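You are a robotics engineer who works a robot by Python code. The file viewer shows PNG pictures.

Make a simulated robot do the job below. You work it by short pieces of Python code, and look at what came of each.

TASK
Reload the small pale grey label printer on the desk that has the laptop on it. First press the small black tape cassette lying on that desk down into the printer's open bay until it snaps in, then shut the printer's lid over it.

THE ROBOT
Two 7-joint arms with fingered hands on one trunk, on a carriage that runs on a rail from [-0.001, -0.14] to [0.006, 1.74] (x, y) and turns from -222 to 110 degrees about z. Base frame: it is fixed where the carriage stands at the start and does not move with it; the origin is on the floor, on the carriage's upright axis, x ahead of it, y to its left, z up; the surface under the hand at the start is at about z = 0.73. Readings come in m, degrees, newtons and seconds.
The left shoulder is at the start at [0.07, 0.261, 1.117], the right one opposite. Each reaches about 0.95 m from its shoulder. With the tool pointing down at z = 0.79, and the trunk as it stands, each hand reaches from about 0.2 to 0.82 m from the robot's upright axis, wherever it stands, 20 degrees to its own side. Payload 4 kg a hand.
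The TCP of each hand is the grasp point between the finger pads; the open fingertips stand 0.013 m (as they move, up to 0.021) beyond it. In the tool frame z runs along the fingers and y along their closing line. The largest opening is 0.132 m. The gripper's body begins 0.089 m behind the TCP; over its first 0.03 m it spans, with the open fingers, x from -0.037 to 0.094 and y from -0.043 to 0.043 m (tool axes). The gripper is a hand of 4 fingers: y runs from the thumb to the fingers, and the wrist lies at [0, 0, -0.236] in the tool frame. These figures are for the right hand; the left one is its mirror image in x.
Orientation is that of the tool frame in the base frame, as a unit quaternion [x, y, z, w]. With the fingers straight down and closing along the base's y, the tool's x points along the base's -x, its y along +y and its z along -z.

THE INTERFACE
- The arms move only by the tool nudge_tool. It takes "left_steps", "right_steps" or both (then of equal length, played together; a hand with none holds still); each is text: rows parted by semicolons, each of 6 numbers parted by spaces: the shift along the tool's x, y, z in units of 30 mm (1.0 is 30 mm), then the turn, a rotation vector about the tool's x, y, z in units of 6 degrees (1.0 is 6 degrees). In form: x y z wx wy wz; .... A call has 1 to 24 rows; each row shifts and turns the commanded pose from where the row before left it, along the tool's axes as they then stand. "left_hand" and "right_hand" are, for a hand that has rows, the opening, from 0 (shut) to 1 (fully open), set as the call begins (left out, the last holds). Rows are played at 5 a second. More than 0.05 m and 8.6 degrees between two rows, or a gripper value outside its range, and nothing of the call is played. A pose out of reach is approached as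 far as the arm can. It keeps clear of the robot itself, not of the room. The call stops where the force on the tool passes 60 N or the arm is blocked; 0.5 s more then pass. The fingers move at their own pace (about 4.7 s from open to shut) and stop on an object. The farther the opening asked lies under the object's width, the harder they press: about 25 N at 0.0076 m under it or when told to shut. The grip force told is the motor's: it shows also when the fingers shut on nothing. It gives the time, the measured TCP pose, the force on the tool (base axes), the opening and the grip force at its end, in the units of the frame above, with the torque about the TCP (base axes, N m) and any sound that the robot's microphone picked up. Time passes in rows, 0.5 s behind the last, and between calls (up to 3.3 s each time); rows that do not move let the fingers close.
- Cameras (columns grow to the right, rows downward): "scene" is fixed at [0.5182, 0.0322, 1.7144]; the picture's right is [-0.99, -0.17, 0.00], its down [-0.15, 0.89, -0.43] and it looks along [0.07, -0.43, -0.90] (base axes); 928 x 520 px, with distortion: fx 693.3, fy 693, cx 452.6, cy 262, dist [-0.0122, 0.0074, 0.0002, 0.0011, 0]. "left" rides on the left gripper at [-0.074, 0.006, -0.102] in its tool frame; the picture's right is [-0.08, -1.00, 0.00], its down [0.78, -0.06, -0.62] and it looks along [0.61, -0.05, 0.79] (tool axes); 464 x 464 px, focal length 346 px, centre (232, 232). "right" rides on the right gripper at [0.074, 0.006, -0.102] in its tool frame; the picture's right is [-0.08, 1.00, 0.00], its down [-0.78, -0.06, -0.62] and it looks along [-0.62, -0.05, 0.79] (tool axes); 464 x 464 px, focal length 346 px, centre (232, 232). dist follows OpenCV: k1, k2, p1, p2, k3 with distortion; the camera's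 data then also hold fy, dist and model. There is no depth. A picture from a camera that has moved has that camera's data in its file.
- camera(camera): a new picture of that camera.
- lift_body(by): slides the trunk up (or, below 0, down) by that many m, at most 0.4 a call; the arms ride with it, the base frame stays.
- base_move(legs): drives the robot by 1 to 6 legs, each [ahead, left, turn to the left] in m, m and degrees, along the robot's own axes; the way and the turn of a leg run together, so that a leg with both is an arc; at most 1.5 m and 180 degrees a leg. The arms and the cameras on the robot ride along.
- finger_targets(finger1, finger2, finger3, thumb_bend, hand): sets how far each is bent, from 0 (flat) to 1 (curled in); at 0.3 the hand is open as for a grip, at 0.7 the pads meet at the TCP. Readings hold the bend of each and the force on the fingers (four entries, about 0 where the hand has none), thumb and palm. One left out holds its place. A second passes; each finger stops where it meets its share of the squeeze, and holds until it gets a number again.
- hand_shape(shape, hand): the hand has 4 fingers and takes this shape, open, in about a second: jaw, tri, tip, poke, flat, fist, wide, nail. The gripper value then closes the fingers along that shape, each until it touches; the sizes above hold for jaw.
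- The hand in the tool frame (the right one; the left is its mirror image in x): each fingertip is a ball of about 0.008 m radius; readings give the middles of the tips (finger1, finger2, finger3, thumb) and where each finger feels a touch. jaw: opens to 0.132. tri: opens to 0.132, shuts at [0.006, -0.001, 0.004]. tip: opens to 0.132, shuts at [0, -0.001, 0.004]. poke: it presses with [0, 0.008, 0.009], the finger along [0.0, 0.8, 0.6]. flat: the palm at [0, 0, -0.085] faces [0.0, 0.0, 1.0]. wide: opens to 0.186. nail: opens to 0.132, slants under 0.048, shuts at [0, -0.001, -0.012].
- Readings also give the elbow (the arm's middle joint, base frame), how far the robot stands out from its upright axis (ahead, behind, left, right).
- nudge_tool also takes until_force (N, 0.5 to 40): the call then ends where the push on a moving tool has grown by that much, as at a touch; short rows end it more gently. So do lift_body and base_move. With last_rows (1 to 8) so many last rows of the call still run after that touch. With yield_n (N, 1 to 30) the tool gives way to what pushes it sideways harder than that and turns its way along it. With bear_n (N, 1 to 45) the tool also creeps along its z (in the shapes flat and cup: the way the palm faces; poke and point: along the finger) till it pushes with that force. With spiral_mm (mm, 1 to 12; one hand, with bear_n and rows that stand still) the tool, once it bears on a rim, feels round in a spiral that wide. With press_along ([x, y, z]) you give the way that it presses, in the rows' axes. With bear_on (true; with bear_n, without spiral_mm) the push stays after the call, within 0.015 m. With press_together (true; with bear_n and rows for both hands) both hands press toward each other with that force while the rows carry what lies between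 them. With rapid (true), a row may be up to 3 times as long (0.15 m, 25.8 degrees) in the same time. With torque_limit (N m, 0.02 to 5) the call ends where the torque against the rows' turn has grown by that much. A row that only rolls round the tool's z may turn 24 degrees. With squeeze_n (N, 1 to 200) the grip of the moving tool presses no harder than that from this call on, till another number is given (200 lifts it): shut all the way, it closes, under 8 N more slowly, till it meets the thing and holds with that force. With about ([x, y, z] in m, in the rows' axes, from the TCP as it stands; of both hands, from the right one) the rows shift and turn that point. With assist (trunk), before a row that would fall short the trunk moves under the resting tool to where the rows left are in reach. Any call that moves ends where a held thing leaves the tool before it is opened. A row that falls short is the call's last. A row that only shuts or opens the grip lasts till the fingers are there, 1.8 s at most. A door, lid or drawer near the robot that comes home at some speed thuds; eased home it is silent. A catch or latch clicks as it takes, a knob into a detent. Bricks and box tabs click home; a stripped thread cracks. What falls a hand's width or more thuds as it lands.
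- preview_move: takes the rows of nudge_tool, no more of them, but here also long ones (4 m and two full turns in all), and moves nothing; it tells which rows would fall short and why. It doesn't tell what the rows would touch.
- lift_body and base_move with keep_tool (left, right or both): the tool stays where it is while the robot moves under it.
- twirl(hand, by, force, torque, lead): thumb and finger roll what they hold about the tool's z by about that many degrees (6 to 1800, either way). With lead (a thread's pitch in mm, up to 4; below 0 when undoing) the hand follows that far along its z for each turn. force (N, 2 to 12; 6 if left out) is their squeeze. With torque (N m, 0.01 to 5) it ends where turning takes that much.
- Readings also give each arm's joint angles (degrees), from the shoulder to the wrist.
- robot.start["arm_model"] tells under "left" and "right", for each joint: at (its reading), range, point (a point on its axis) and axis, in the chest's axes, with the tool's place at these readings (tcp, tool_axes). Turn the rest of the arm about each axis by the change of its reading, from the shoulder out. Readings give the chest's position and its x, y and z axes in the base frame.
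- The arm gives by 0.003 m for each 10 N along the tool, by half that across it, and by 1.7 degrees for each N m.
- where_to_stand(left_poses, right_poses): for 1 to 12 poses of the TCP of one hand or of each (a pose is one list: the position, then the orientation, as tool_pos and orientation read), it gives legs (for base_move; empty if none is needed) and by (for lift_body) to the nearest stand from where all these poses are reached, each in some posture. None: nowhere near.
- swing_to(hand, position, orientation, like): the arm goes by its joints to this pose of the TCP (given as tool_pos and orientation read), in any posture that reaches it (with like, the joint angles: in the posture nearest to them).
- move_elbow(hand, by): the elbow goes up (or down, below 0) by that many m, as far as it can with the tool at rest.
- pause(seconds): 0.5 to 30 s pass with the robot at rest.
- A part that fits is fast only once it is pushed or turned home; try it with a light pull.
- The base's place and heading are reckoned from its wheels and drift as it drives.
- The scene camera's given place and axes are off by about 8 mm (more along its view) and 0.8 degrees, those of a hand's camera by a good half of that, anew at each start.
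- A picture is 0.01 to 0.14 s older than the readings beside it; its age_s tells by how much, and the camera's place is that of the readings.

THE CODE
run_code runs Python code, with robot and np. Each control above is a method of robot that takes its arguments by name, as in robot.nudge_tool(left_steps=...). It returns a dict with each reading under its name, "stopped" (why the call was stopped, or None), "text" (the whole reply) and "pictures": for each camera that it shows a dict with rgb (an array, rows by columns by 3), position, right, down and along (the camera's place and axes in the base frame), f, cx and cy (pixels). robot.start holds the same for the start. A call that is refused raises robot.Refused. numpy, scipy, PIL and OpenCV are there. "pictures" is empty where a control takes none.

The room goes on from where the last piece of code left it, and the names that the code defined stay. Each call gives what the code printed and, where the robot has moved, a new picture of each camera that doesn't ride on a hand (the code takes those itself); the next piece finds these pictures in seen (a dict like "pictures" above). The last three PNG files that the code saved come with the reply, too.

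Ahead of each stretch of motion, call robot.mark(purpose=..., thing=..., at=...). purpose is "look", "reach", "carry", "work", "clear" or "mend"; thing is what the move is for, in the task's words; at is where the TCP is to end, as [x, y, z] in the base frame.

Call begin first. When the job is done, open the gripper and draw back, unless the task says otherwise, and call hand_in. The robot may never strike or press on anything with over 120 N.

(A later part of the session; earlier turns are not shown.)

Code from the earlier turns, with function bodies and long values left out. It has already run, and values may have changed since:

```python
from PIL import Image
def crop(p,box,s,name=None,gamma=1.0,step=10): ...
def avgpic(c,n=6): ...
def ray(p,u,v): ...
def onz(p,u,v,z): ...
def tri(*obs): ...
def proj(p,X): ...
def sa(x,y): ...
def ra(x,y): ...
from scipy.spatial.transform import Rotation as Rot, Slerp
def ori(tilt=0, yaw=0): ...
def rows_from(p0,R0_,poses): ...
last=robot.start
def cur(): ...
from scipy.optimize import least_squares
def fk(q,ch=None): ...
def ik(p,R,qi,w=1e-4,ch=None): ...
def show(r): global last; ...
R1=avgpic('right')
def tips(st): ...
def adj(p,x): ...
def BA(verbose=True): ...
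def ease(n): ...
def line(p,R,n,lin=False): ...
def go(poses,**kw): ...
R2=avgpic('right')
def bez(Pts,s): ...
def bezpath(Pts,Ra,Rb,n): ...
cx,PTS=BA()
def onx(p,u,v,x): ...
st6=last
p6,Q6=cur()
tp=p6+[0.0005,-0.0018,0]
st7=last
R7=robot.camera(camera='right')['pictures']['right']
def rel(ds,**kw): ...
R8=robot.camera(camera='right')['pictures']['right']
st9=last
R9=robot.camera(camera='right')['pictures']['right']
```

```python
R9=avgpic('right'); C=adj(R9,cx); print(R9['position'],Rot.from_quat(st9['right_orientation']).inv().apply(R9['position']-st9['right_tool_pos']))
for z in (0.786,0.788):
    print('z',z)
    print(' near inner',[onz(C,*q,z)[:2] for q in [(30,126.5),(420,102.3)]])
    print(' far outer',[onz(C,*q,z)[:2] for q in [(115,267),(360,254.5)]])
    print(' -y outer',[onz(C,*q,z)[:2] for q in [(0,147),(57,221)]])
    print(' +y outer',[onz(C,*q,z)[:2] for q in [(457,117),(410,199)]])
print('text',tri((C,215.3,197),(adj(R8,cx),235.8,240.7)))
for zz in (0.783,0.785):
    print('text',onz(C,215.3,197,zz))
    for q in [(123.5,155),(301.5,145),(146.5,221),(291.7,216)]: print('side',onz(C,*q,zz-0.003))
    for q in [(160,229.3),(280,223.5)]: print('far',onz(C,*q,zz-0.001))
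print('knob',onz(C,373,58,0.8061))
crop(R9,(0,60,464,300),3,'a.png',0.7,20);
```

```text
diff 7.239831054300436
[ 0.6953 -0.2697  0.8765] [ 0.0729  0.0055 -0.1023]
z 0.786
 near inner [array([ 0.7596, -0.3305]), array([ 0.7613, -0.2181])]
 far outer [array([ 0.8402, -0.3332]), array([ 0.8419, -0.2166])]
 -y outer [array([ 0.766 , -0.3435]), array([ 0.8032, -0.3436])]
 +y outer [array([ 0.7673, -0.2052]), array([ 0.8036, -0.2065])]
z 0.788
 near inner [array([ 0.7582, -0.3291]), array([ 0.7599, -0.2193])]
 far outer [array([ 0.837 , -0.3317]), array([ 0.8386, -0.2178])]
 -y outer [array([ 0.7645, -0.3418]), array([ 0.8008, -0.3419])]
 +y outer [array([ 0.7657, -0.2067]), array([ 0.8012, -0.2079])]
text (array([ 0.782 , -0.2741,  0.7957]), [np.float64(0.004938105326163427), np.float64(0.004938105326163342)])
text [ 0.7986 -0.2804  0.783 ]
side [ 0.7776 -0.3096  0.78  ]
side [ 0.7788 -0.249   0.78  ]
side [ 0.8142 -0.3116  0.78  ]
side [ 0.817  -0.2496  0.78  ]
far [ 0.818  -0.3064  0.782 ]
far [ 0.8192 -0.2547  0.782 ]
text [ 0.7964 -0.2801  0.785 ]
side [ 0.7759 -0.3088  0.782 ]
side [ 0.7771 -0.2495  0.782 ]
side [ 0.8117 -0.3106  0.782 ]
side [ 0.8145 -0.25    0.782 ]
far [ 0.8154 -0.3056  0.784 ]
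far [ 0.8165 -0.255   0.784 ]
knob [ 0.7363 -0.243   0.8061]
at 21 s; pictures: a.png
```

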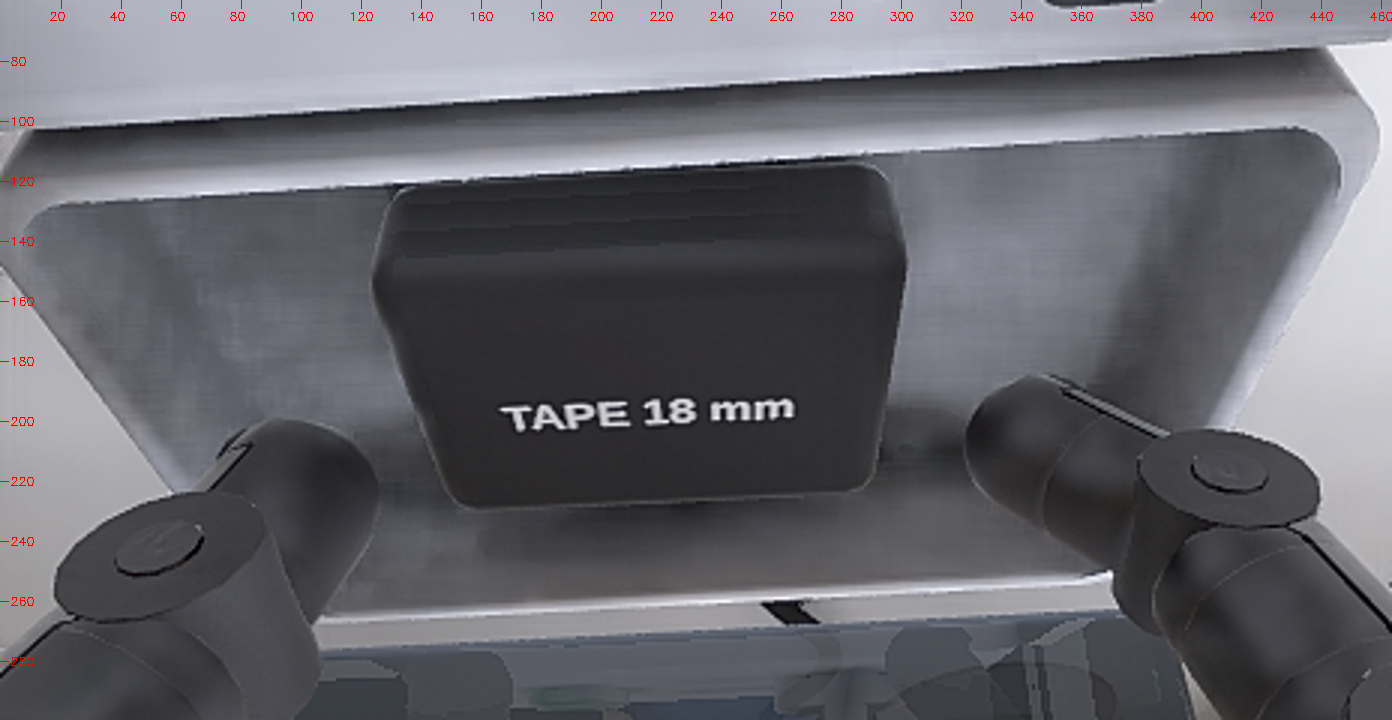

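```python
p,Q=cur()
robot.mark(purpose='reach',thing='top of the tape cassette',at=[0.7955,-0.278,0.798])
go([(np.array([0.7955,-0.278,0.8035]),Q)])
show(robot.finger_targets(finger2=0.655,thumb_bend=0.655,hand='right'))
print(tips(last))
robot.mark(purpose='work',thing='tape cassette',at=[0.7955,-0.278,0.796])
p,Q=cur()
go([(p,Q)]*8,bear_n=22,press_along=Q.inv().apply([0,0,-1]).tolist())
st10=last; R10=robot.camera(camera='right')['pictures']['right']; crop(R10,(0,0,464,464),2,'a.png',0.7,20); print(tips(last))
```

```text
stopped: None
time_s: 22.1
right_tool_pos: [0.7963, -0.2791, 0.8035]
right_orientation: [-0.001, 0.991, 0.002, 0.134]
right_contact_force: [0.1, -0.4, 0.3]
right_wrist_torque: [0.0, -0.01, -0.02]
right_gripper_width: 0.1378
right_grasp_force: 0.1
right_shape: fingers
right_bend: [0.0, 0.49, 0.0, 0.48]
right_finger forces: [0.1, 0.0, 0.0, 0.0, 0.0, 0.0]
right_fingertips: [[0.0226, 0.1047, -0.0136], [-0.0006, 0.043, 0.0051], [-0.0227, 0.1037, -0.0137], [-0.0001, -0.0449, 0.0038]]
right_joint angles: [68.9, 19.7, -41.1, 39.9, -136.6, 82.7, 98.0]
right_elbow: [0.4138, -0.3637, 1.0097]
right joints allow a turn about the tool's z of: [80.0, -270.0]
trunk travel left (down, up): [-0.594, 0.346]
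robot x, y, heading: [-0.0, 0.0009, -0.0]
chest position: [0.0005, 0.0001, 1.1183]
stopped: None
time_s: 23.4
right_tool_pos: [0.7961, -0.2792, 0.8034]
right_orientation: [-0.001, 0.991, 0.002, 0.134]
right_contact_force: [0.3, 0.5, 0.0]
right_mean force: [-0.05, 0.29, 0.1]
right_wrist_torque: [-0.01, 0.03, 0.02]
right_gripper_width: 0.1118
right_grasp_force: 0.0
right_shape: fingers
right_bend: [0.0, 0.64, 0.0, 0.64]
right_finger forces: [0.0, 0.0, 0.0, 0.0, 0.0, 0.0]
right_fingertips: [[0.0226, 0.1047, -0.0136], [-0.0005, 0.0178, 0.0059], [-0.0227, 0.1037, -0.0137], [-0.0008, -0.0181, 0.0032]]
right_joint angles: [68.8, 19.7, -41.1, 39.9, -136.6, 82.7, 98.0]
right_elbow: [0.4138, -0.3637, 1.0097]
trunk travel left (down, up): [-0.594, 0.346]
robot x, y, heading: [-0.0, 0.0009, -0.0]
chest position: [0.0004, 0.0001, 1.1183]
[[ 0.7704 -0.1746  0.8109]
 [ 0.7981 -0.2614  0.7979]
 [ 0.8141 -0.1755  0.823 ]
 [ 0.7978 -0.2973  0.8005]]
stopped: None
time_s: 25.4
right_tool_pos: [0.7966, -0.2786, 0.7994]
right_orientation: [-0.001, 0.99, -0.004, 0.137]
right_contact_force: [-1.1, -4.4, 21.9]
right_mean force: [0.01, -2.62, 17.18]
right_wrist_torque: [-0.52, 0.05, -0.04]
right_gripper_width: 0.1105
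right_grasp_force: 10.6
right_shape: fingers
right_bend: [0.0, 0.65, 0.0, 0.66]
right_finger forces: [0.0, 0.0, 0.0, 0.0, 21.6, 0.1]
right_fingertips: [[0.0226, 0.1047, -0.0136], [-0.0003, 0.0162, 0.0061], [-0.0227, 0.1037, -0.0137], [-0.0004, -0.0164, 0.0035]]
right_touch: [-, -, -, [0.006, -0.0199, 0.0154]]
right_joint angles: [68.6, 19.4, -41.6, 39.4, -137.2, 81.7, 98.1]
right_elbow: [0.4128, -0.3644, 1.0092]
right joints allow a turn about the tool's z of: [80.0, -270.0]
trunk travel left (down, up): [-0.594, 0.346]
robot x, y, heading: [-0.0, 0.0009, -0.0]
chest position: [-0.0033, 0.0013, 1.1171]
[[ 0.7711 -0.1739  0.8055]
 [ 0.7985 -0.2624  0.7935]
 [ 0.8146 -0.1747  0.8179]
 [ 0.7979 -0.295   0.7963]]
at 25 s; pictures: scene, a.png
```

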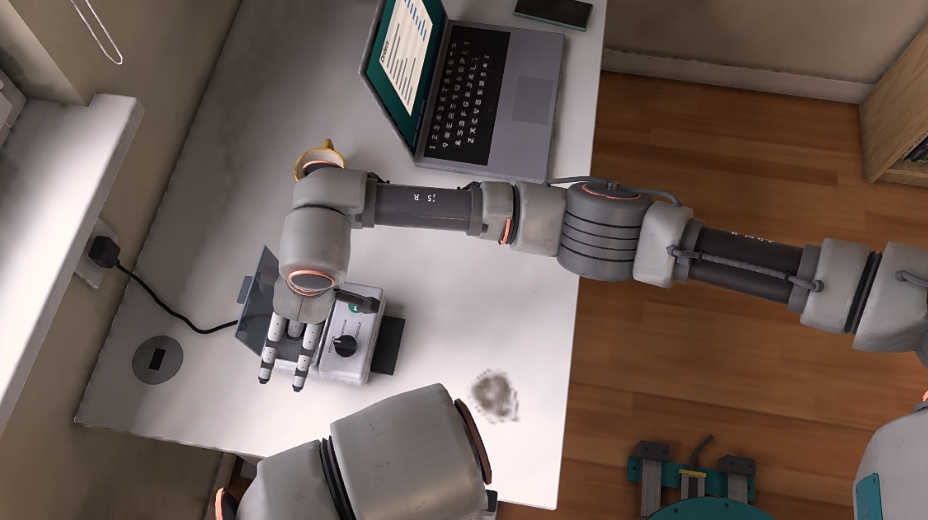

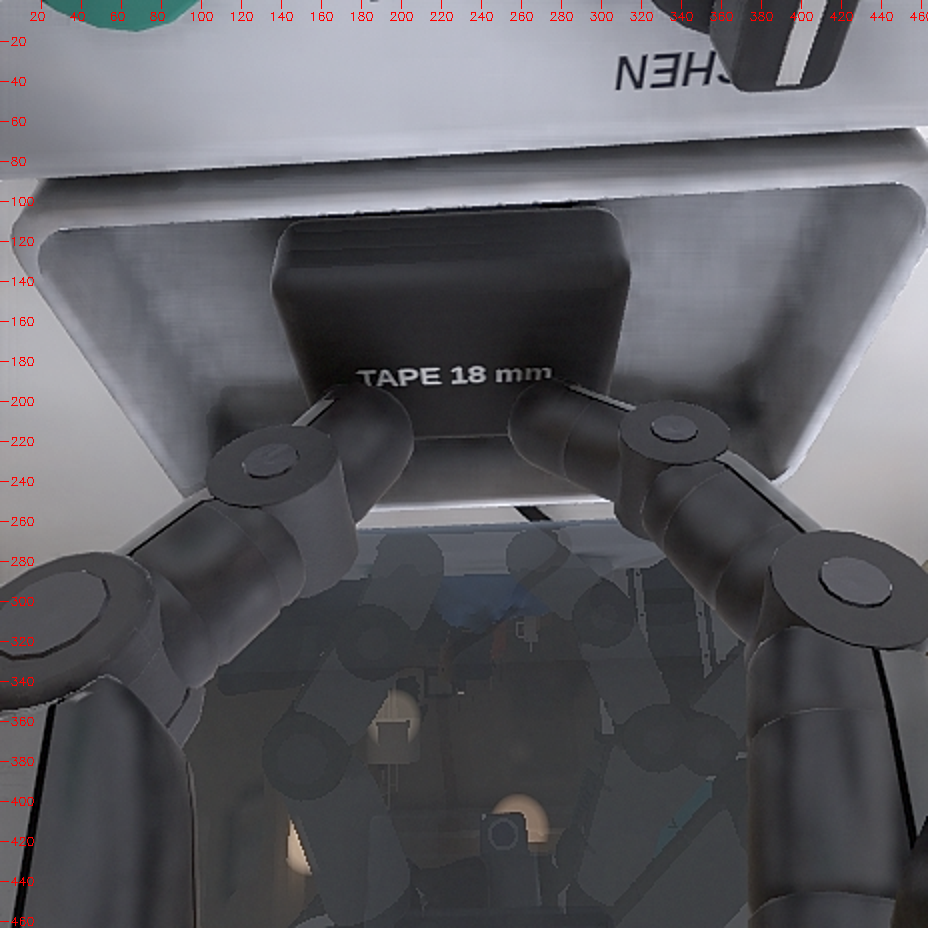

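```python
print([l for l in st10['text'].split('\n') if l.startswith('left_')])
p,Q=cur()
robot.mark(purpose='work',thing='tape cassette',at=[0.7965,-0.278,0.797])
go([(p,Q)]*5,bear_n=35,press_along=Q.inv().apply([0,0,-1]).tolist())
print([k for k in last if k not in robot.start])
st11=last; R11=robot.camera(camera='right')['pictures']['right']; crop(R11,(0,0,464,464),2,'a.png',0.7,20); print(tips(last))
```

```text
['left_tool_pos: [0.554, -0.0193, 1.0953]', 'left_orientation: [0.001, 1.0, 0.0, 0.002]', 'left_contact_force: [-1.2, -0.6, -0.1]', 'left_mean force: [0.41, -0.07, 0.13]', 'left_wrist_torque: [-0.01, -0.02, -0.02]', 'left_gripper_width: 0.1315', 'left_grasp_force: 0.1', 'left_shape: jaw', 'left_bend: [0.3, 0.3, 0.3, 0.3]', 'left_finger forces: [0.1, 0.1, 0.1, 0.0, 0.1, 0.1]', 'left_fingertips: [[-0.0234, 0.0736, 0.0053], [-0.0004, 0.074, 0.0059], [0.0232, 0.0743, 0.0042], [-0.0002, -0.0762, 0.0041]]', 'left_joint angles: [106.2, 5.8, -80.3, 62.4, -80.5, 107.3, -30.6]', 'left_elbow: [0.4293, 0.2707, 1.2249]']
stopped: None
time_s: 26.7
right_tool_pos: [0.7966, -0.2794, 0.7988]
right_orientation: [-0.001, 0.99, -0.007, 0.141]
right_contact_force: [-2.2, -5.4, 33.4]
right_mean force: [-1.83, -5.54, 30.97]
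right_wrist_torque: [-0.61, 0.07, 0.01]
right_gripper_width: 0.1105
right_grasp_force: 16.9
right_shape: fingers
right_bend: [0.0, 0.65, 0.0, 0.65]
right_finger forces: [0.0, 4.5, 0.0, 0.0, 28.8, 0.0]
right_fingertips: [[0.0226, 0.1047, -0.0136], [-0.0003, 0.0158, 0.0052], [-0.0227, 0.1037, -0.0137], [-0.0004, -0.0164, 0.0035]]
right_touch: [-, [0.0049, 0.0153, 0.0142], -, [0.0058, -0.0201, 0.0135]]
right_joint angles: [68.6, 19.3, -41.8, 39.1, -137.4, 81.2, 98.1]
right_elbow: [0.4109, -0.3631, 1.0115]
right joints allow a turn about the tool's z of: [80.0, -270.0]
trunk travel left (down, up): [-0.594, 0.346]
robot x, y, heading: [-0.0, 0.0009, -0.0]
chest position: [-0.0047, 0.0008, 1.1172]
['left_mean force', 'right_mean force', 'right_touch', "right joints allow a turn about the tool's z of"]
[[ 0.7711 -0.1746  0.8041]
 [ 0.7983 -0.2637  0.7937]
 [ 0.8146 -0.1754  0.8168]
 [ 0.798  -0.2958  0.7958]]
at 27 s; pictures: scene, a.png
```

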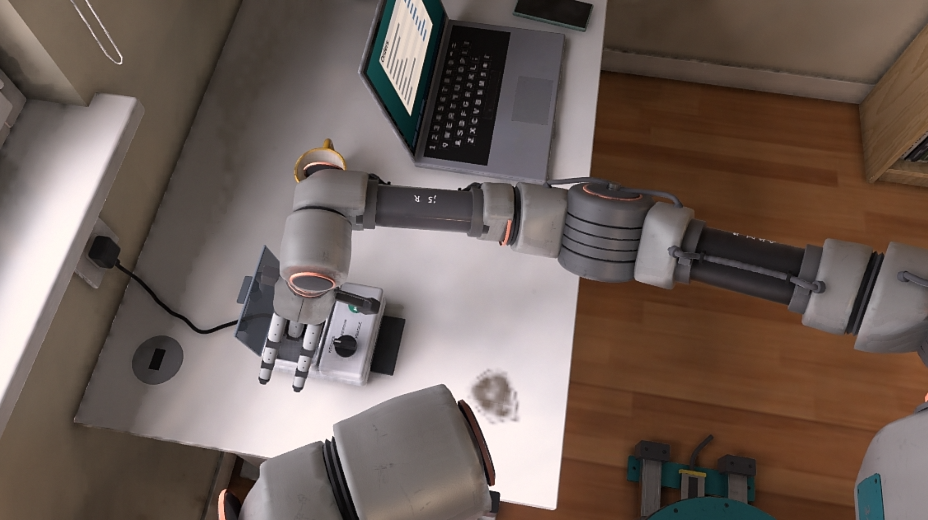

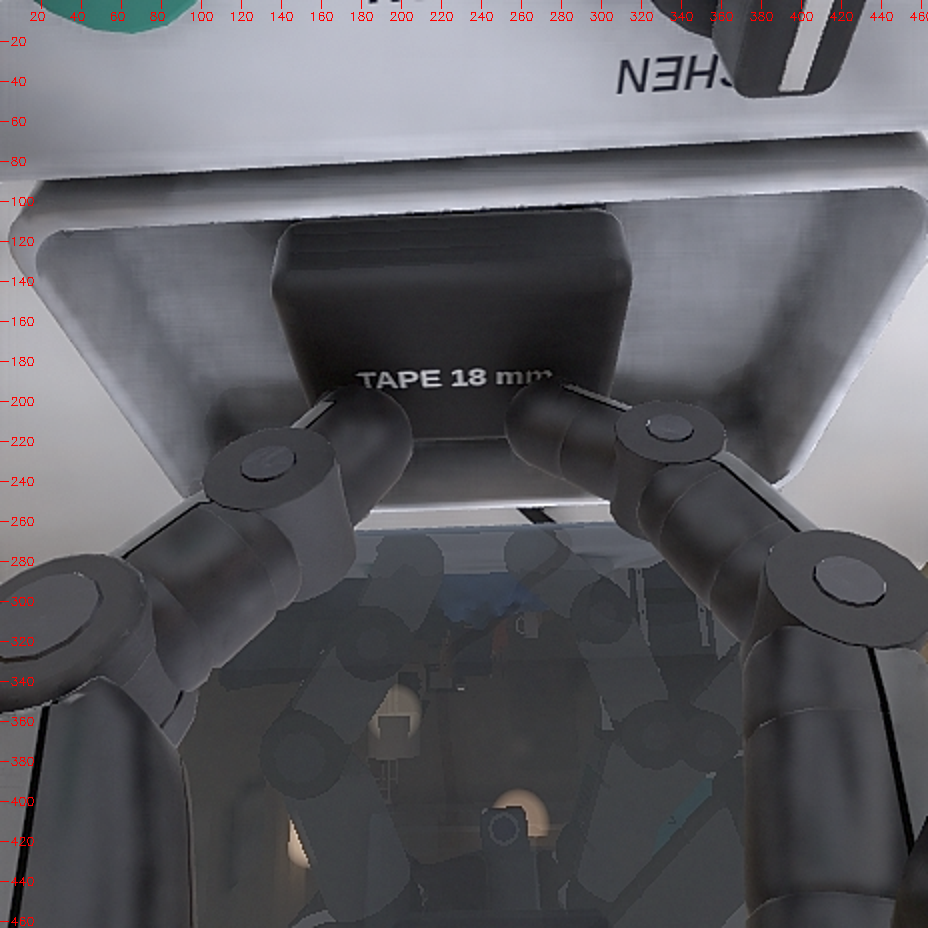

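```python
robot.mark(purpose='reach',thing='tape cassette (to check with a light pull)',at=[0.7955,-0.2785,0.783])
rel([(0,0.0003,0.011),(0,0.0005,0.0215)])
print(last['right_contact_force'])
if abs(last['right_contact_force'][2])<2:
    show(robot.finger_targets(finger2=0.48,thumb_bend=0.48,hand='right'))
st12=last; R12=avgpic('right'); crop(R12,(0,60,464,300),3,'a.png',0.7,20); print(tips(last))
```

```text
stopped: stopped in row 2 (right hand): the held thing left the tool; the commanded pose is now the measured one
time_s: 27.7
right_tool_pos: [0.7965, -0.2776, 0.8011]
right_orientation: [0.0, 0.991, 0.001, 0.136]
right_contact_force: [0.5, 0.3, 1.1]
right_wrist_torque: [0.02, 0.0, 0.01]
right_gripper_width: 0.1105
right_grasp_force: 0.5
right_shape: fingers
right_bend: [0.0, 0.64, 0.0, 0.67]
right_finger forces: [0.0, 0.0, 0.0, 0.0, 0.6, 0.0]
right_fingertips: [[0.0226, 0.1047, -0.0136], [0.0009, 0.0169, 0.0048], [-0.0227, 0.1037, -0.0137], [-0.0008, -0.0171, 0.0047]]
right_touch: [-, -, -, [0.0063, -0.0193, 0.016]]
right_joint angles: [68.7, 19.7, -41.6, 39.7, -136.4, 82.1, 98.1]
right_elbow: [0.4116, -0.366, 1.0104]
right joints allow a turn about the tool's z of: [80.0, -270.0]
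trunk travel left (down, up): [-0.594, 0.346]
robot x, y, heading: [-0.0, 0.0009, -0.0]
chest position: [-0.0011, 0.0009, 1.1175]
stopped in row 2 (right hand): the held thing left the tool; the commanded pose is now the measured one
[0.5, 0.3, 1.1]
stopped: None
time_s: 29.0
right_tool_pos: [0.7965, -0.2777, 0.8013]
right_orientation: [0.0, 0.991, 0.001, 0.136]
right_contact_force: [-0.8, 0.2, 0.3]
right_mean force: [-0.2, -0.29, 0.31]
right_wrist_torque: [-0.01, 0.03, 0.01]
right_gripper_width: 0.1384
right_grasp_force: 0.0
right_shape: fingers
right_bend: [0.0, 0.48, 0.0, 0.49]
right_finger forces: [0.0, 0.0, 0.0, 0.1, 0.0, 0.0]
right_fingertips: [[0.0226, 0.1047, -0.0136], [-0.0002, 0.0437, 0.0054], [-0.0227, 0.1037, -0.0137], [-0.0002, -0.0449, 0.0025]]
right_joint angles: [68.7, 19.7, -41.6, 39.8, -136.3, 82.1, 98.2]
right_elbow: [0.4116, -0.366, 1.0104]
trunk travel left (down, up): [-0.594, 0.346]
robot x, y, heading: [-0.0, 0.0009, -0.0]
chest position: [-0.0008, 0.0008, 1.1177]
diff 3.516815608898137
[[ 0.771  -0.173   0.8085]
 [ 0.7981 -0.234   0.7962]
 [ 0.8146 -0.174   0.8208]
 [ 0.7974 -0.3226  0.7989]]
at 29 s; pictures: scene, a.png
```

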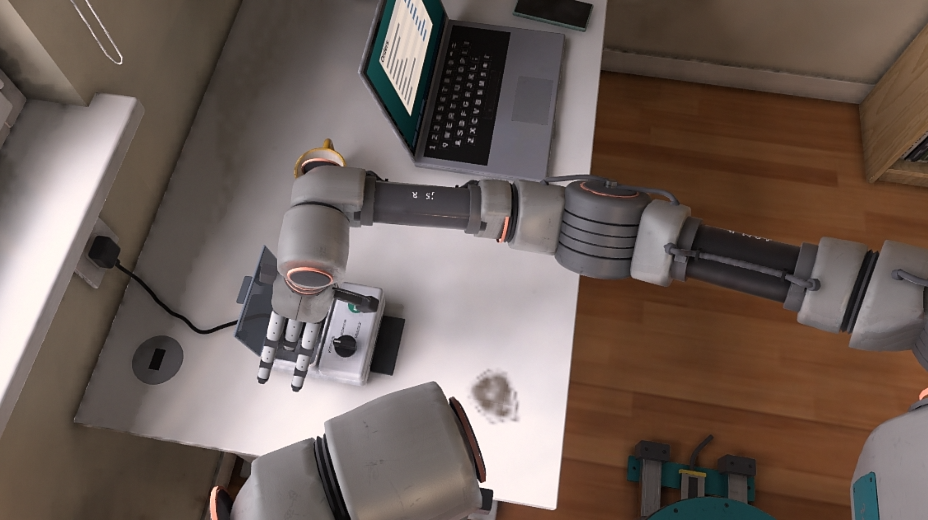

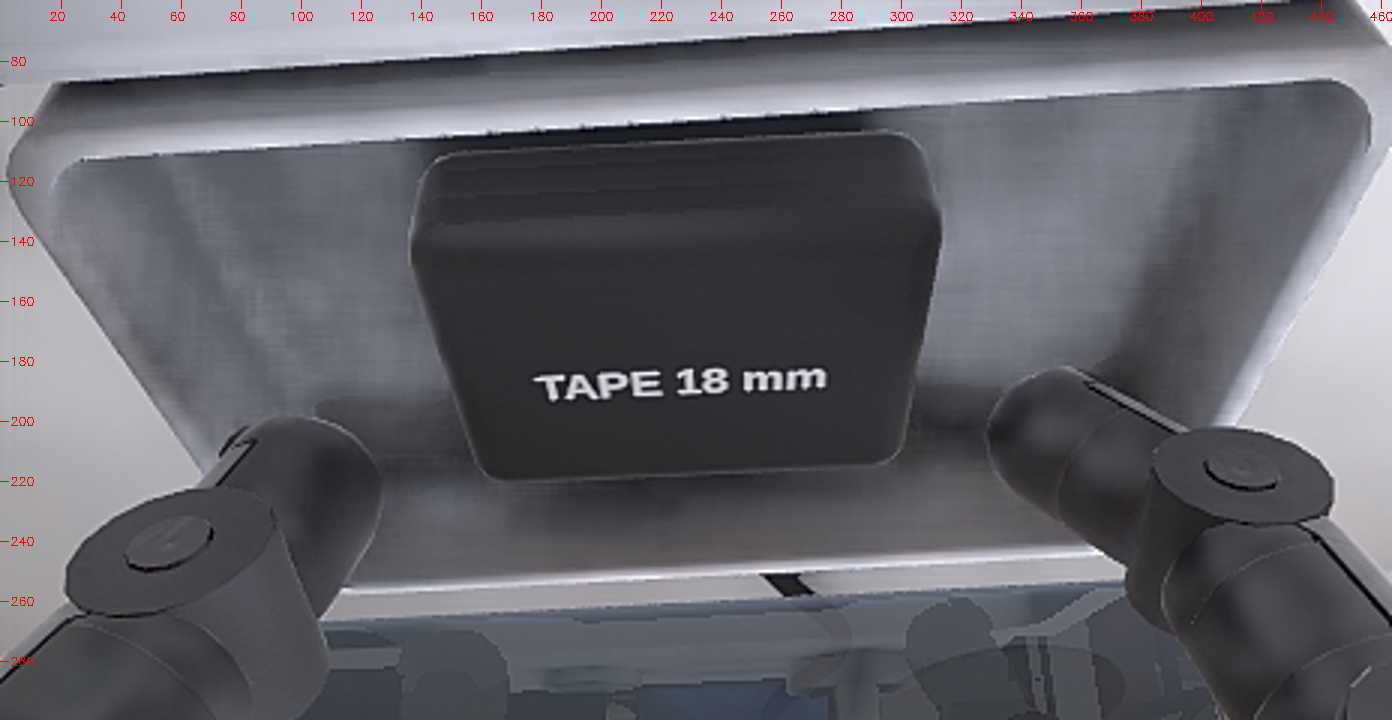

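```python
C=adj(R12,cx); print('text',onz(C,226.3,187,0.784),[onz(C,*q,0.781) for q in [(136,145),(313.5,135)]])
p,Q=cur()
go(line([0.7955,-0.2783,0.7825],Q,4,lin=True),until_force=4)
if last['stopped'] is None:
    show(robot.finger_targets(finger2=0.62,thumb_bend=0.62,hand='right'))
    st13=last; R13=robot.camera(camera='right')['pictures']['right']
    robot.mark(purpose='work',thing='tape cassette (light pull)',at=[0.7955,-0.2783,0.786])
    rel([(0,0,0.001*i) for i in range(1,7)],until_force=3)
    st14=last; R14=robot.camera(camera='right')['pictures']['right']
    Image.fromarray(np.hstack([crop(R13,(0,0,464,464),2,None,0.7,20),crop(R14,(0,0,464,464),2,None,0.7,20)])).save('a.png')
```

```text
text [ 0.799  -0.2775  0.784 ] [array([ 0.7788, -0.3066,  0.781 ]), array([ 0.7798, -0.2465,  0.781 ])]
stopped: None
time_s: 30.2
right_tool_pos: [0.7955, -0.2781, 0.7821]
right_orientation: [0.0, 0.991, 0.001, 0.135]
right_contact_force: [0.3, -0.6, 0.1]
right_wrist_torque: [0.0, 0.01, -0.03]
right_gripper_width: 0.1384
right_grasp_force: 0.1
right_shape: fingers
right_bend: [0.0, 0.48, 0.0, 0.49]
right_finger forces: [0.0, 0.0, 0.0, 0.1, 0.1, 0.0]
right_fingertips: [[0.0226, 0.1047, -0.0136], [-0.0002, 0.0437, 0.0054], [-0.0227, 0.1037, -0.0137], [-0.0002, -0.0449, 0.0025]]
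right_joint angles: [67.5, 19.4, -41.8, 38.7, -136.4, 80.1, 97.7]
right_elbow: [0.4093, -0.3665, 0.9997]
right joints allow a turn about the tool's z of: [80.0, -270.0]
trunk travel left (down, up): [-0.594, 0.346]
robot x, y, heading: [-0.0, 0.0009, -0.0]
chest position: [-0.0007, 0.0008, 1.1177]
stopped: None
time_s: 31.3
right_tool_pos: [0.796, -0.279, 0.7823]
right_orientation: [0.0, 0.991, 0.002, 0.136]
right_contact_force: [0.5, -1.1, 2.4]
right_mean force: [-0.11, -0.47, 0.96]
right_wrist_torque: [0.06, 0.01, 0.0]
right_gripper_width: 0.1232
right_grasp_force: 8.5
right_shape: fingers
right_bend: [0.0, 0.49, 0.0, 0.6]
right_finger forces: [0.0, 8.1, 0.1, 0.0, 8.9, 0.1]
right_fingertips: [[0.0226, 0.1047, -0.0136], [0.0, 0.0415, 0.007], [-0.0227, 0.1037, -0.0137], [-0.0006, -0.0302, 0.0056]]
right_touch: [-, [-0.0002, 0.0364, 0.0069], -, [0.0005, -0.0222, 0.0048]]
right_joint angles: [67.5, 19.5, -41.7, 38.8, -136.3, 80.1, 97.7]
right_elbow: [0.4106, -0.365, 1.0015]
trunk travel left (down, up): [-0.594, 0.346]
robot x, y, heading: [-0.0, 0.0009, -0.0]
chest position: [-0.001, 0.0008, 1.1177]
stopped: None
time_s: 32.9
right_tool_pos: [0.7959, -0.2784, 0.7876]
right_orientation: [0.0, 0.991, 0.001, 0.136]
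right_contact_force: [-0.2, 0.9, -1.5]
right_wrist_torque: [-0.01, 0.01, 0.02]
right_gripper_width: 0.1229
right_grasp_force: 7.5
right_shape: fingers
right_bend: [0.0, 0.49, 0.0, 0.6]
right_finger forces: [0.1, 8.2, 0.0, 0.0, 8.3, 0.0]
right_fingertips: [[0.0226, 0.1047, -0.0136], [0.0007, 0.0434, 0.0072], [-0.0227, 0.1037, -0.0137], [-0.0006, -0.0302, 0.0056]]
right_touch: [-, [0.0003, 0.0382, 0.0074], -, [0.0001, -0.0236, 0.0047]]
right_joint angles: [67.9, 19.5, -41.8, 38.9, -136.3, 80.6, 97.8]
right_elbow: [0.4138, -0.3673, 1.0035]
right joints allow a turn about the tool's z of: [80.0, -270.0]
trunk travel left (down, up): [-0.594, 0.346]
robot x, y, heading: [-0.0, 0.0009, -0.0]
chest position: [-0.0008, 0.0008, 1.1177]
at 33 s; pictures: scene, a.png
```

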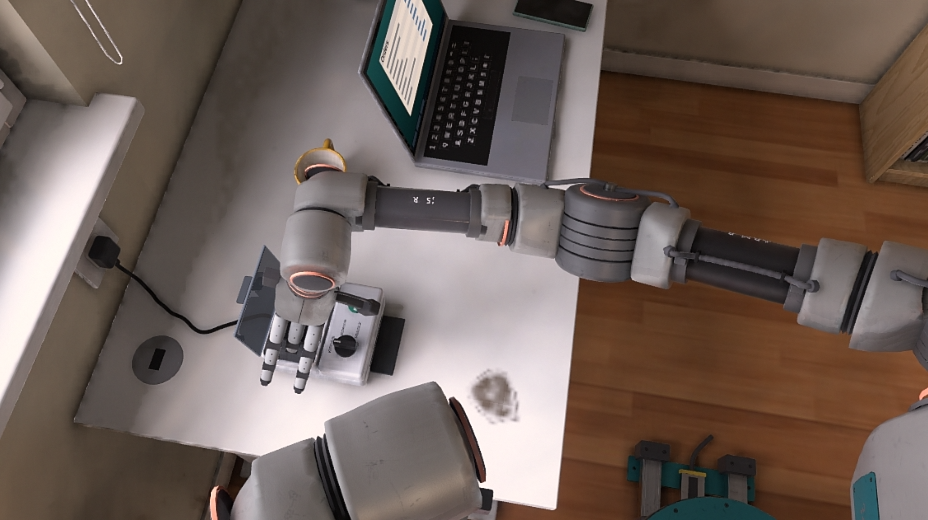

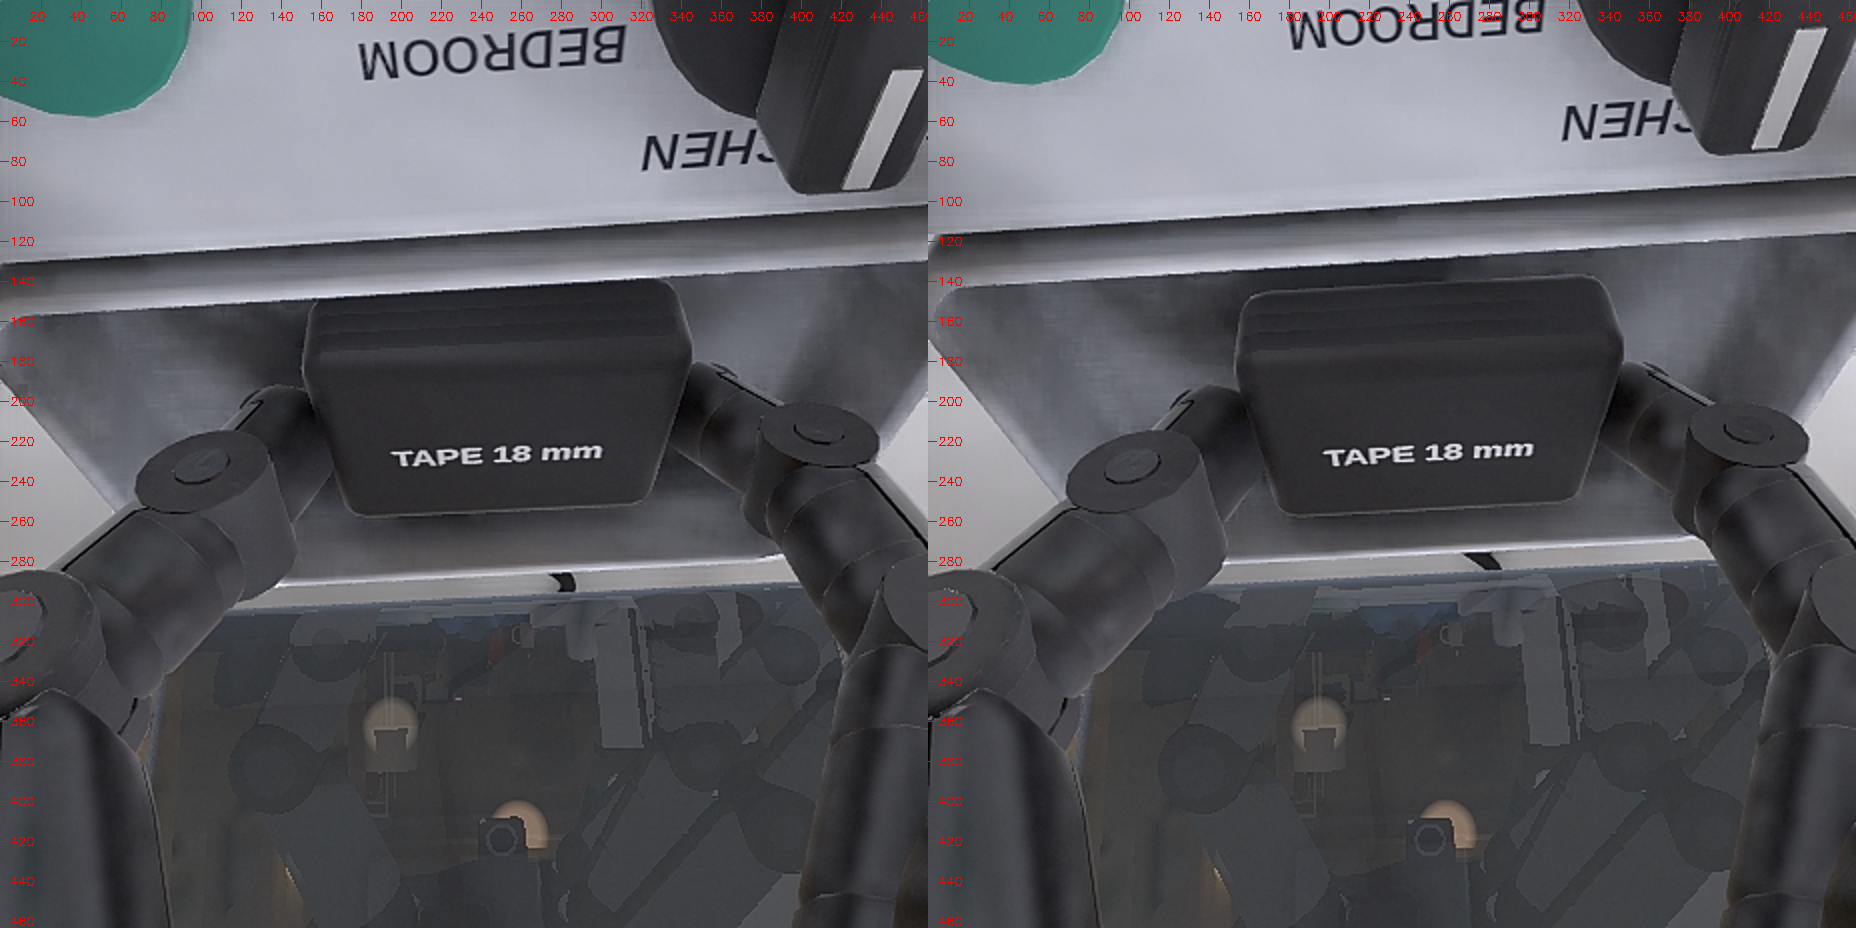

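```python
from scipy.ndimage import map_coordinates, gaussian_filter
R14=avgpic('right')
def rrect(cxy,yaw,hx,hy,r,z,n=10):
    o=[]
    for sx,sy,a0 in [(1,1,0),(-1,1,90),(-1,-1,180),(1,-1,270)]:
        for a in np.radians(np.linspace(a0,a0+90,n)): o.append([sx*(hx-r)+r*np.cos(a),sy*(hy-r)+r*np.sin(a),0])
    return Rot.from_euler('z',yaw,degrees=True).apply(o)+[*cxy,z]
crop(R14,(0,90,464,310),4,'a.png',0.6,20)
crop(avgpic('scene'),(225,290,365,400),9,'b.png',0.6);
```

```text
diff 1.2015581648830758
diff 0.7962857813881521
at 33 s; pictures: a.png, b.png
```

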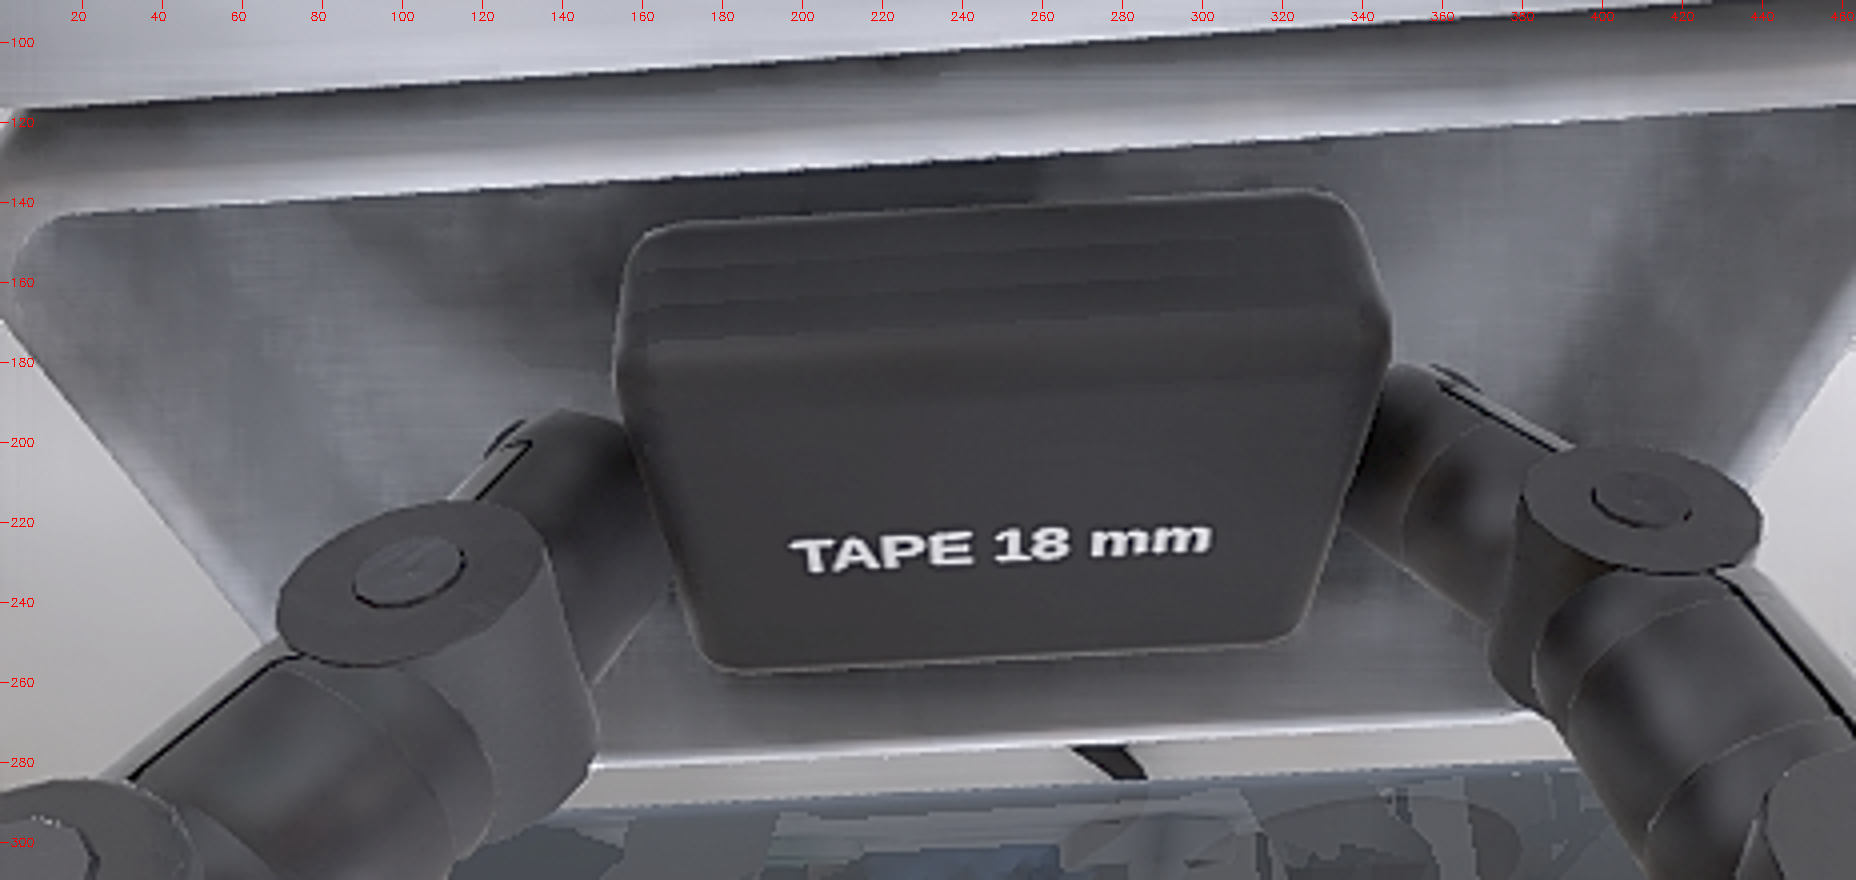

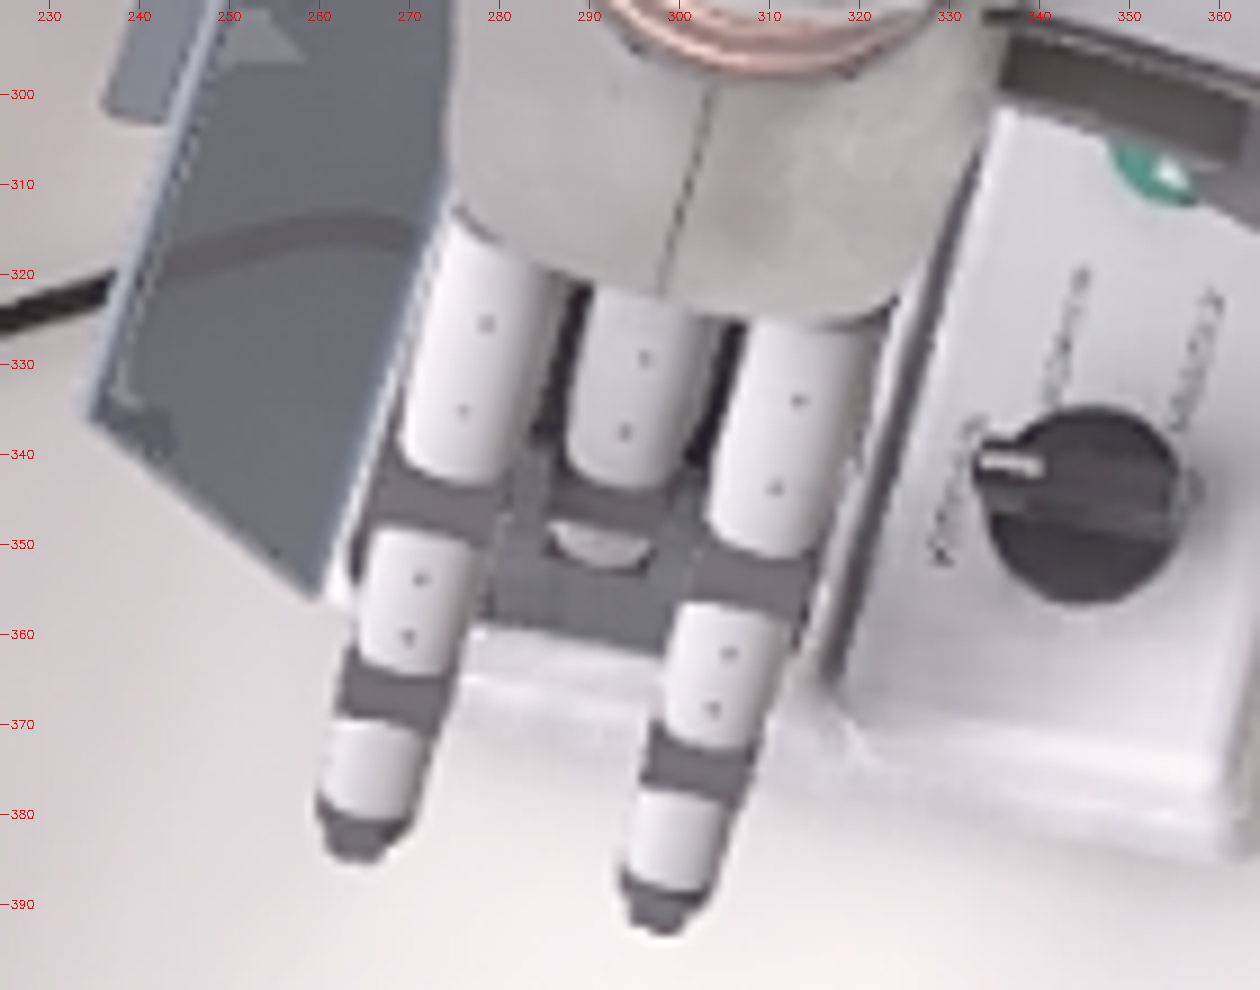

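```python
def raybox(o,d,c,R,h,r):
    o=R.inv().apply(o-c); d=R.inv().apply(d); t=np.linspace(0.05,0.25,1500)[:,None]
    q=np.abs(o+t*d)-(np.array(h)-r)
    return (np.linalg.norm(np.maximum(q,0),axis=1)+np.minimum(q.max(1),0)).min()-r
def refine(p,uv,cen):
    g=p['rgb'].astype(float).mean(2); n=np.array(uv,float)-cen; n/=np.linalg.norm(n); s=np.linspace(-3,3,61)
    v=map_coordinates(g,[uv[1]+s*n[1],uv[0]+s*n[0]],order=3); return np.array(uv)+n*s[np.argmax(np.gradient(v))]
s2=[(170,134),(230,130),(285,126.5),(310,133),(314,147),(316.5,163),(313,190),(307,222),(302,234),(280,237.5),(230,240.7),(180,243.7),(162,241.5),(152,220),(140,192),(133,173),(135.5,155),(141,139.5)]
s1=[(205,85.5),(245,82.3),(285,79.3),(298,82.5),(303,98),(301,125),(298,152),(295,160.5),(275,163.7),(245,165.7),(210,168.3),(195,166.5),(189,145),(184.5,122),(182.6,107),(186,89.5)]
rs=[ray(adj(R2,cx),*refine(R2,q,(226,190))) for q in s2]+[ray(adj(R1,cx),*refine(R1,q,(244,125))) for q in s1]
def f(x): return [raybox(o,d,x[:3],Rot.from_euler('z',x[3]),x[4:7],x[7])*1000 for o,d in rs]+[(x[6]-0.01)*1000]
s=least_squares(f,[0.489,-0.462,0.74,0,0.022,0.03,0.01,0.004],diff_step=None,x_scale=0.001); print(s.x,np.abs(s.fun).max())
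H=s.x[4:7]; RR=s.x[7]
s14=[(180,144),(250,139.7),(315,136.3),(336,141),(342,156),(347,172),(340,200),(330,231),(323,247),(300,251),(250,254),(195,257.3),(178,255.5),(166,225),(158,201),(153.3,184),(155,162),(160,148)]
C=adj(R14,cx); rs=[ray(C,*refine(R14,q,(250,200))) for q in s14]
def f(x): return [raybox(o,d,x[:3],Rot.from_rotvec(x[3:6]),H,RR)*1000/0.2 for o,d in rs]+list(x[3:5]/0.01)
s=least_squares(f,[0.797,-0.271,0.779,0,0,0],x_scale=0.001); print('cass',s.x[:3],np.degrees(s.x[3:]),np.abs(s.fun).max()); cc=s.x[:3]
for z in (0.786,0.787,0.788):
    a=np.array([onz(C,*q,z)[:2] for q in [(30,141.7),(455,115.7),(150,281.8),(378,270.3),(0,170),(63,247),(463,177),(440,208)]])
    print(z,a.ravel(),'centre',(a[:2,0].mean()-0.0025+a[2:4,0].mean()+0.0007)/2,a[4:,1].mean(),'W',a[6:,1].mean()-a[4:6,1].mean())
print(R14['position'],cur()[1].inv().apply(R14['position']-cur()[0]))
```

```text
[ 0.4904 -0.4619  0.7394 -0.0074  0.0222  0.0307  0.0103  0.0049] 0.6833297910612528
cass [ 0.7994 -0.2712  0.7782] [-0.7208 -0.1171 -1.7455] 1.2580738719636586
0.786 [ 0.7598 -0.3295  0.7611 -0.217   0.8412 -0.3179  0.8422 -0.2146  0.769  -0.3435  0.8096 -0.3437  0.7845 -0.204   0.7996 -0.2049] centre 0.8001639413394352 -0.27403831085248004 W 0.13913913975722975
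0.787 [ 0.7591 -0.3288  0.7603 -0.2177  0.8394 -0.3173  0.8403 -0.2154  0.7681 -0.3425  0.8082 -0.3428  0.7835 -0.205   0.7983 -0.2058] centre 0.7988646708490701 -0.27403009642649884 W 0.13730479426899014
0.788 [ 0.7583 -0.328   0.7595 -0.2185  0.8376 -0.3167  0.8385 -0.2162  0.7672 -0.3416  0.8068 -0.3419  0.7824 -0.2059  0.797  -0.2067] centre 0.7975654003587049 -0.2740218820005176 W 0.13547044878075054
[ 0.6974 -0.2734  0.8663] [ 0.0737  0.0052 -0.1023]
at 33 s; pictures: none, as the robot has not moved
```

```python
p,Q=cur(); Qn=Rot.from_euler('z',1.0,degrees=True)*Q
tp=p+[-0.0005,-0.0028,0]
robot.mark(purpose='mend',thing='tape cassette (lift clear, centre, press home again)',at=[tp[0],tp[1],0.782])
go(line(tp+[0,0,0.020],Qn,4),squeeze_n=200)
st15=last; R15=robot.camera(camera='right')['pictures']['right']
p,Q=cur()
go([(np.array([p[0],p[1],z]),Q) for z in [0.803,0.798,0.794,0.791,0.789,0.787,0.785,0.783,0.781,0.779,0.777]],until_force=3)
st16=last; R16=robot.camera(camera='right')['pictures']['right']
crop(R16,(0,90,464,310),4,'a.png',0.6,20);
```

```text
stopped: None
time_s: 34.2
right_tool_pos: [0.7954, -0.2809, 0.8068]
right_orientation: [-0.007, 0.991, 0.002, 0.135]
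right_contact_force: [-0.1, 0.2, -0.1]
right_wrist_torque: [-0.02, 0.0, 0.05]
right_gripper_width: 0.1229
right_grasp_force: 8.5
right_shape: fingers
right_bend: [0.0, 0.49, 0.0, 0.6]
right_finger forces: [0.0, 8.4, 0.0, 0.0, 8.3, 0.0]
right_fingertips: [[0.0226, 0.1047, -0.0136], [0.0007, 0.0434, 0.0072], [-0.0227, 0.1037, -0.0137], [-0.0006, -0.0302, 0.0056]]
right_touch: [-, [0.0004, 0.038, 0.0078], -, [-0.0005, -0.0232, 0.0053]]
right_joint angles: [69.0, 20.4, -41.9, 40.6, -135.5, 82.8, 97.4]
right_elbow: [0.4135, -0.3709, 1.0115]
right joints allow a turn about the tool's z of: [80.0, -270.0]
trunk travel left (down, up): [-0.594, 0.346]
robot x, y, heading: [-0.0, 0.0009, -0.0]
chest position: [-0.0007, 0.0008, 1.1177]
stopped: stopped in row 10 (right hand): the force on the tool changed by as much as was asked; the commanded pose now lies on the row's line, as far along as the tool got
time_s: 36.7
right_tool_pos: [0.7957, -0.2808, 0.7845]
right_orientation: [-0.007, 0.991, 0.003, 0.135]
right_contact_force: [0.1, -0.6, 1.2]
right_wrist_torque: [0.04, -0.01, 0.0]
right_gripper_width: 0.1228
right_grasp_force: 8.2
right_shape: fingers
right_bend: [0.0, 0.49, 0.0, 0.6]
right_finger forces: [0.1, 8.4, 0.1, 0.1, 8.4, 0.0]
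right_fingertips: [[0.0226, 0.1047, -0.0136], [0.0007, 0.0434, 0.0072], [-0.0227, 0.1037, -0.0137], [-0.0006, -0.0302, 0.0056]]
right_touch: [-, [0.0, 0.038, 0.0065], -, [-0.0001, -0.023, 0.0053]]
right_joint angles: [67.7, 20.0, -42.1, 39.1, -135.6, 80.2, 96.9]
right_elbow: [0.4106, -0.3693, 1.0028]
right joints allow a turn about the tool's z of: [80.0, -270.0]
trunk travel left (down, up): [-0.594, 0.346]
robot x, y, heading: [-0.0, 0.0009, -0.0]
chest position: [-0.001, 0.0009, 1.1176]
stopped in row 10 (right hand): the force on the tool changed by as much as was asked; the commanded pose now lies on the row's line, as far along as the tool got
at 37 s; pictures: scene, a.png
```

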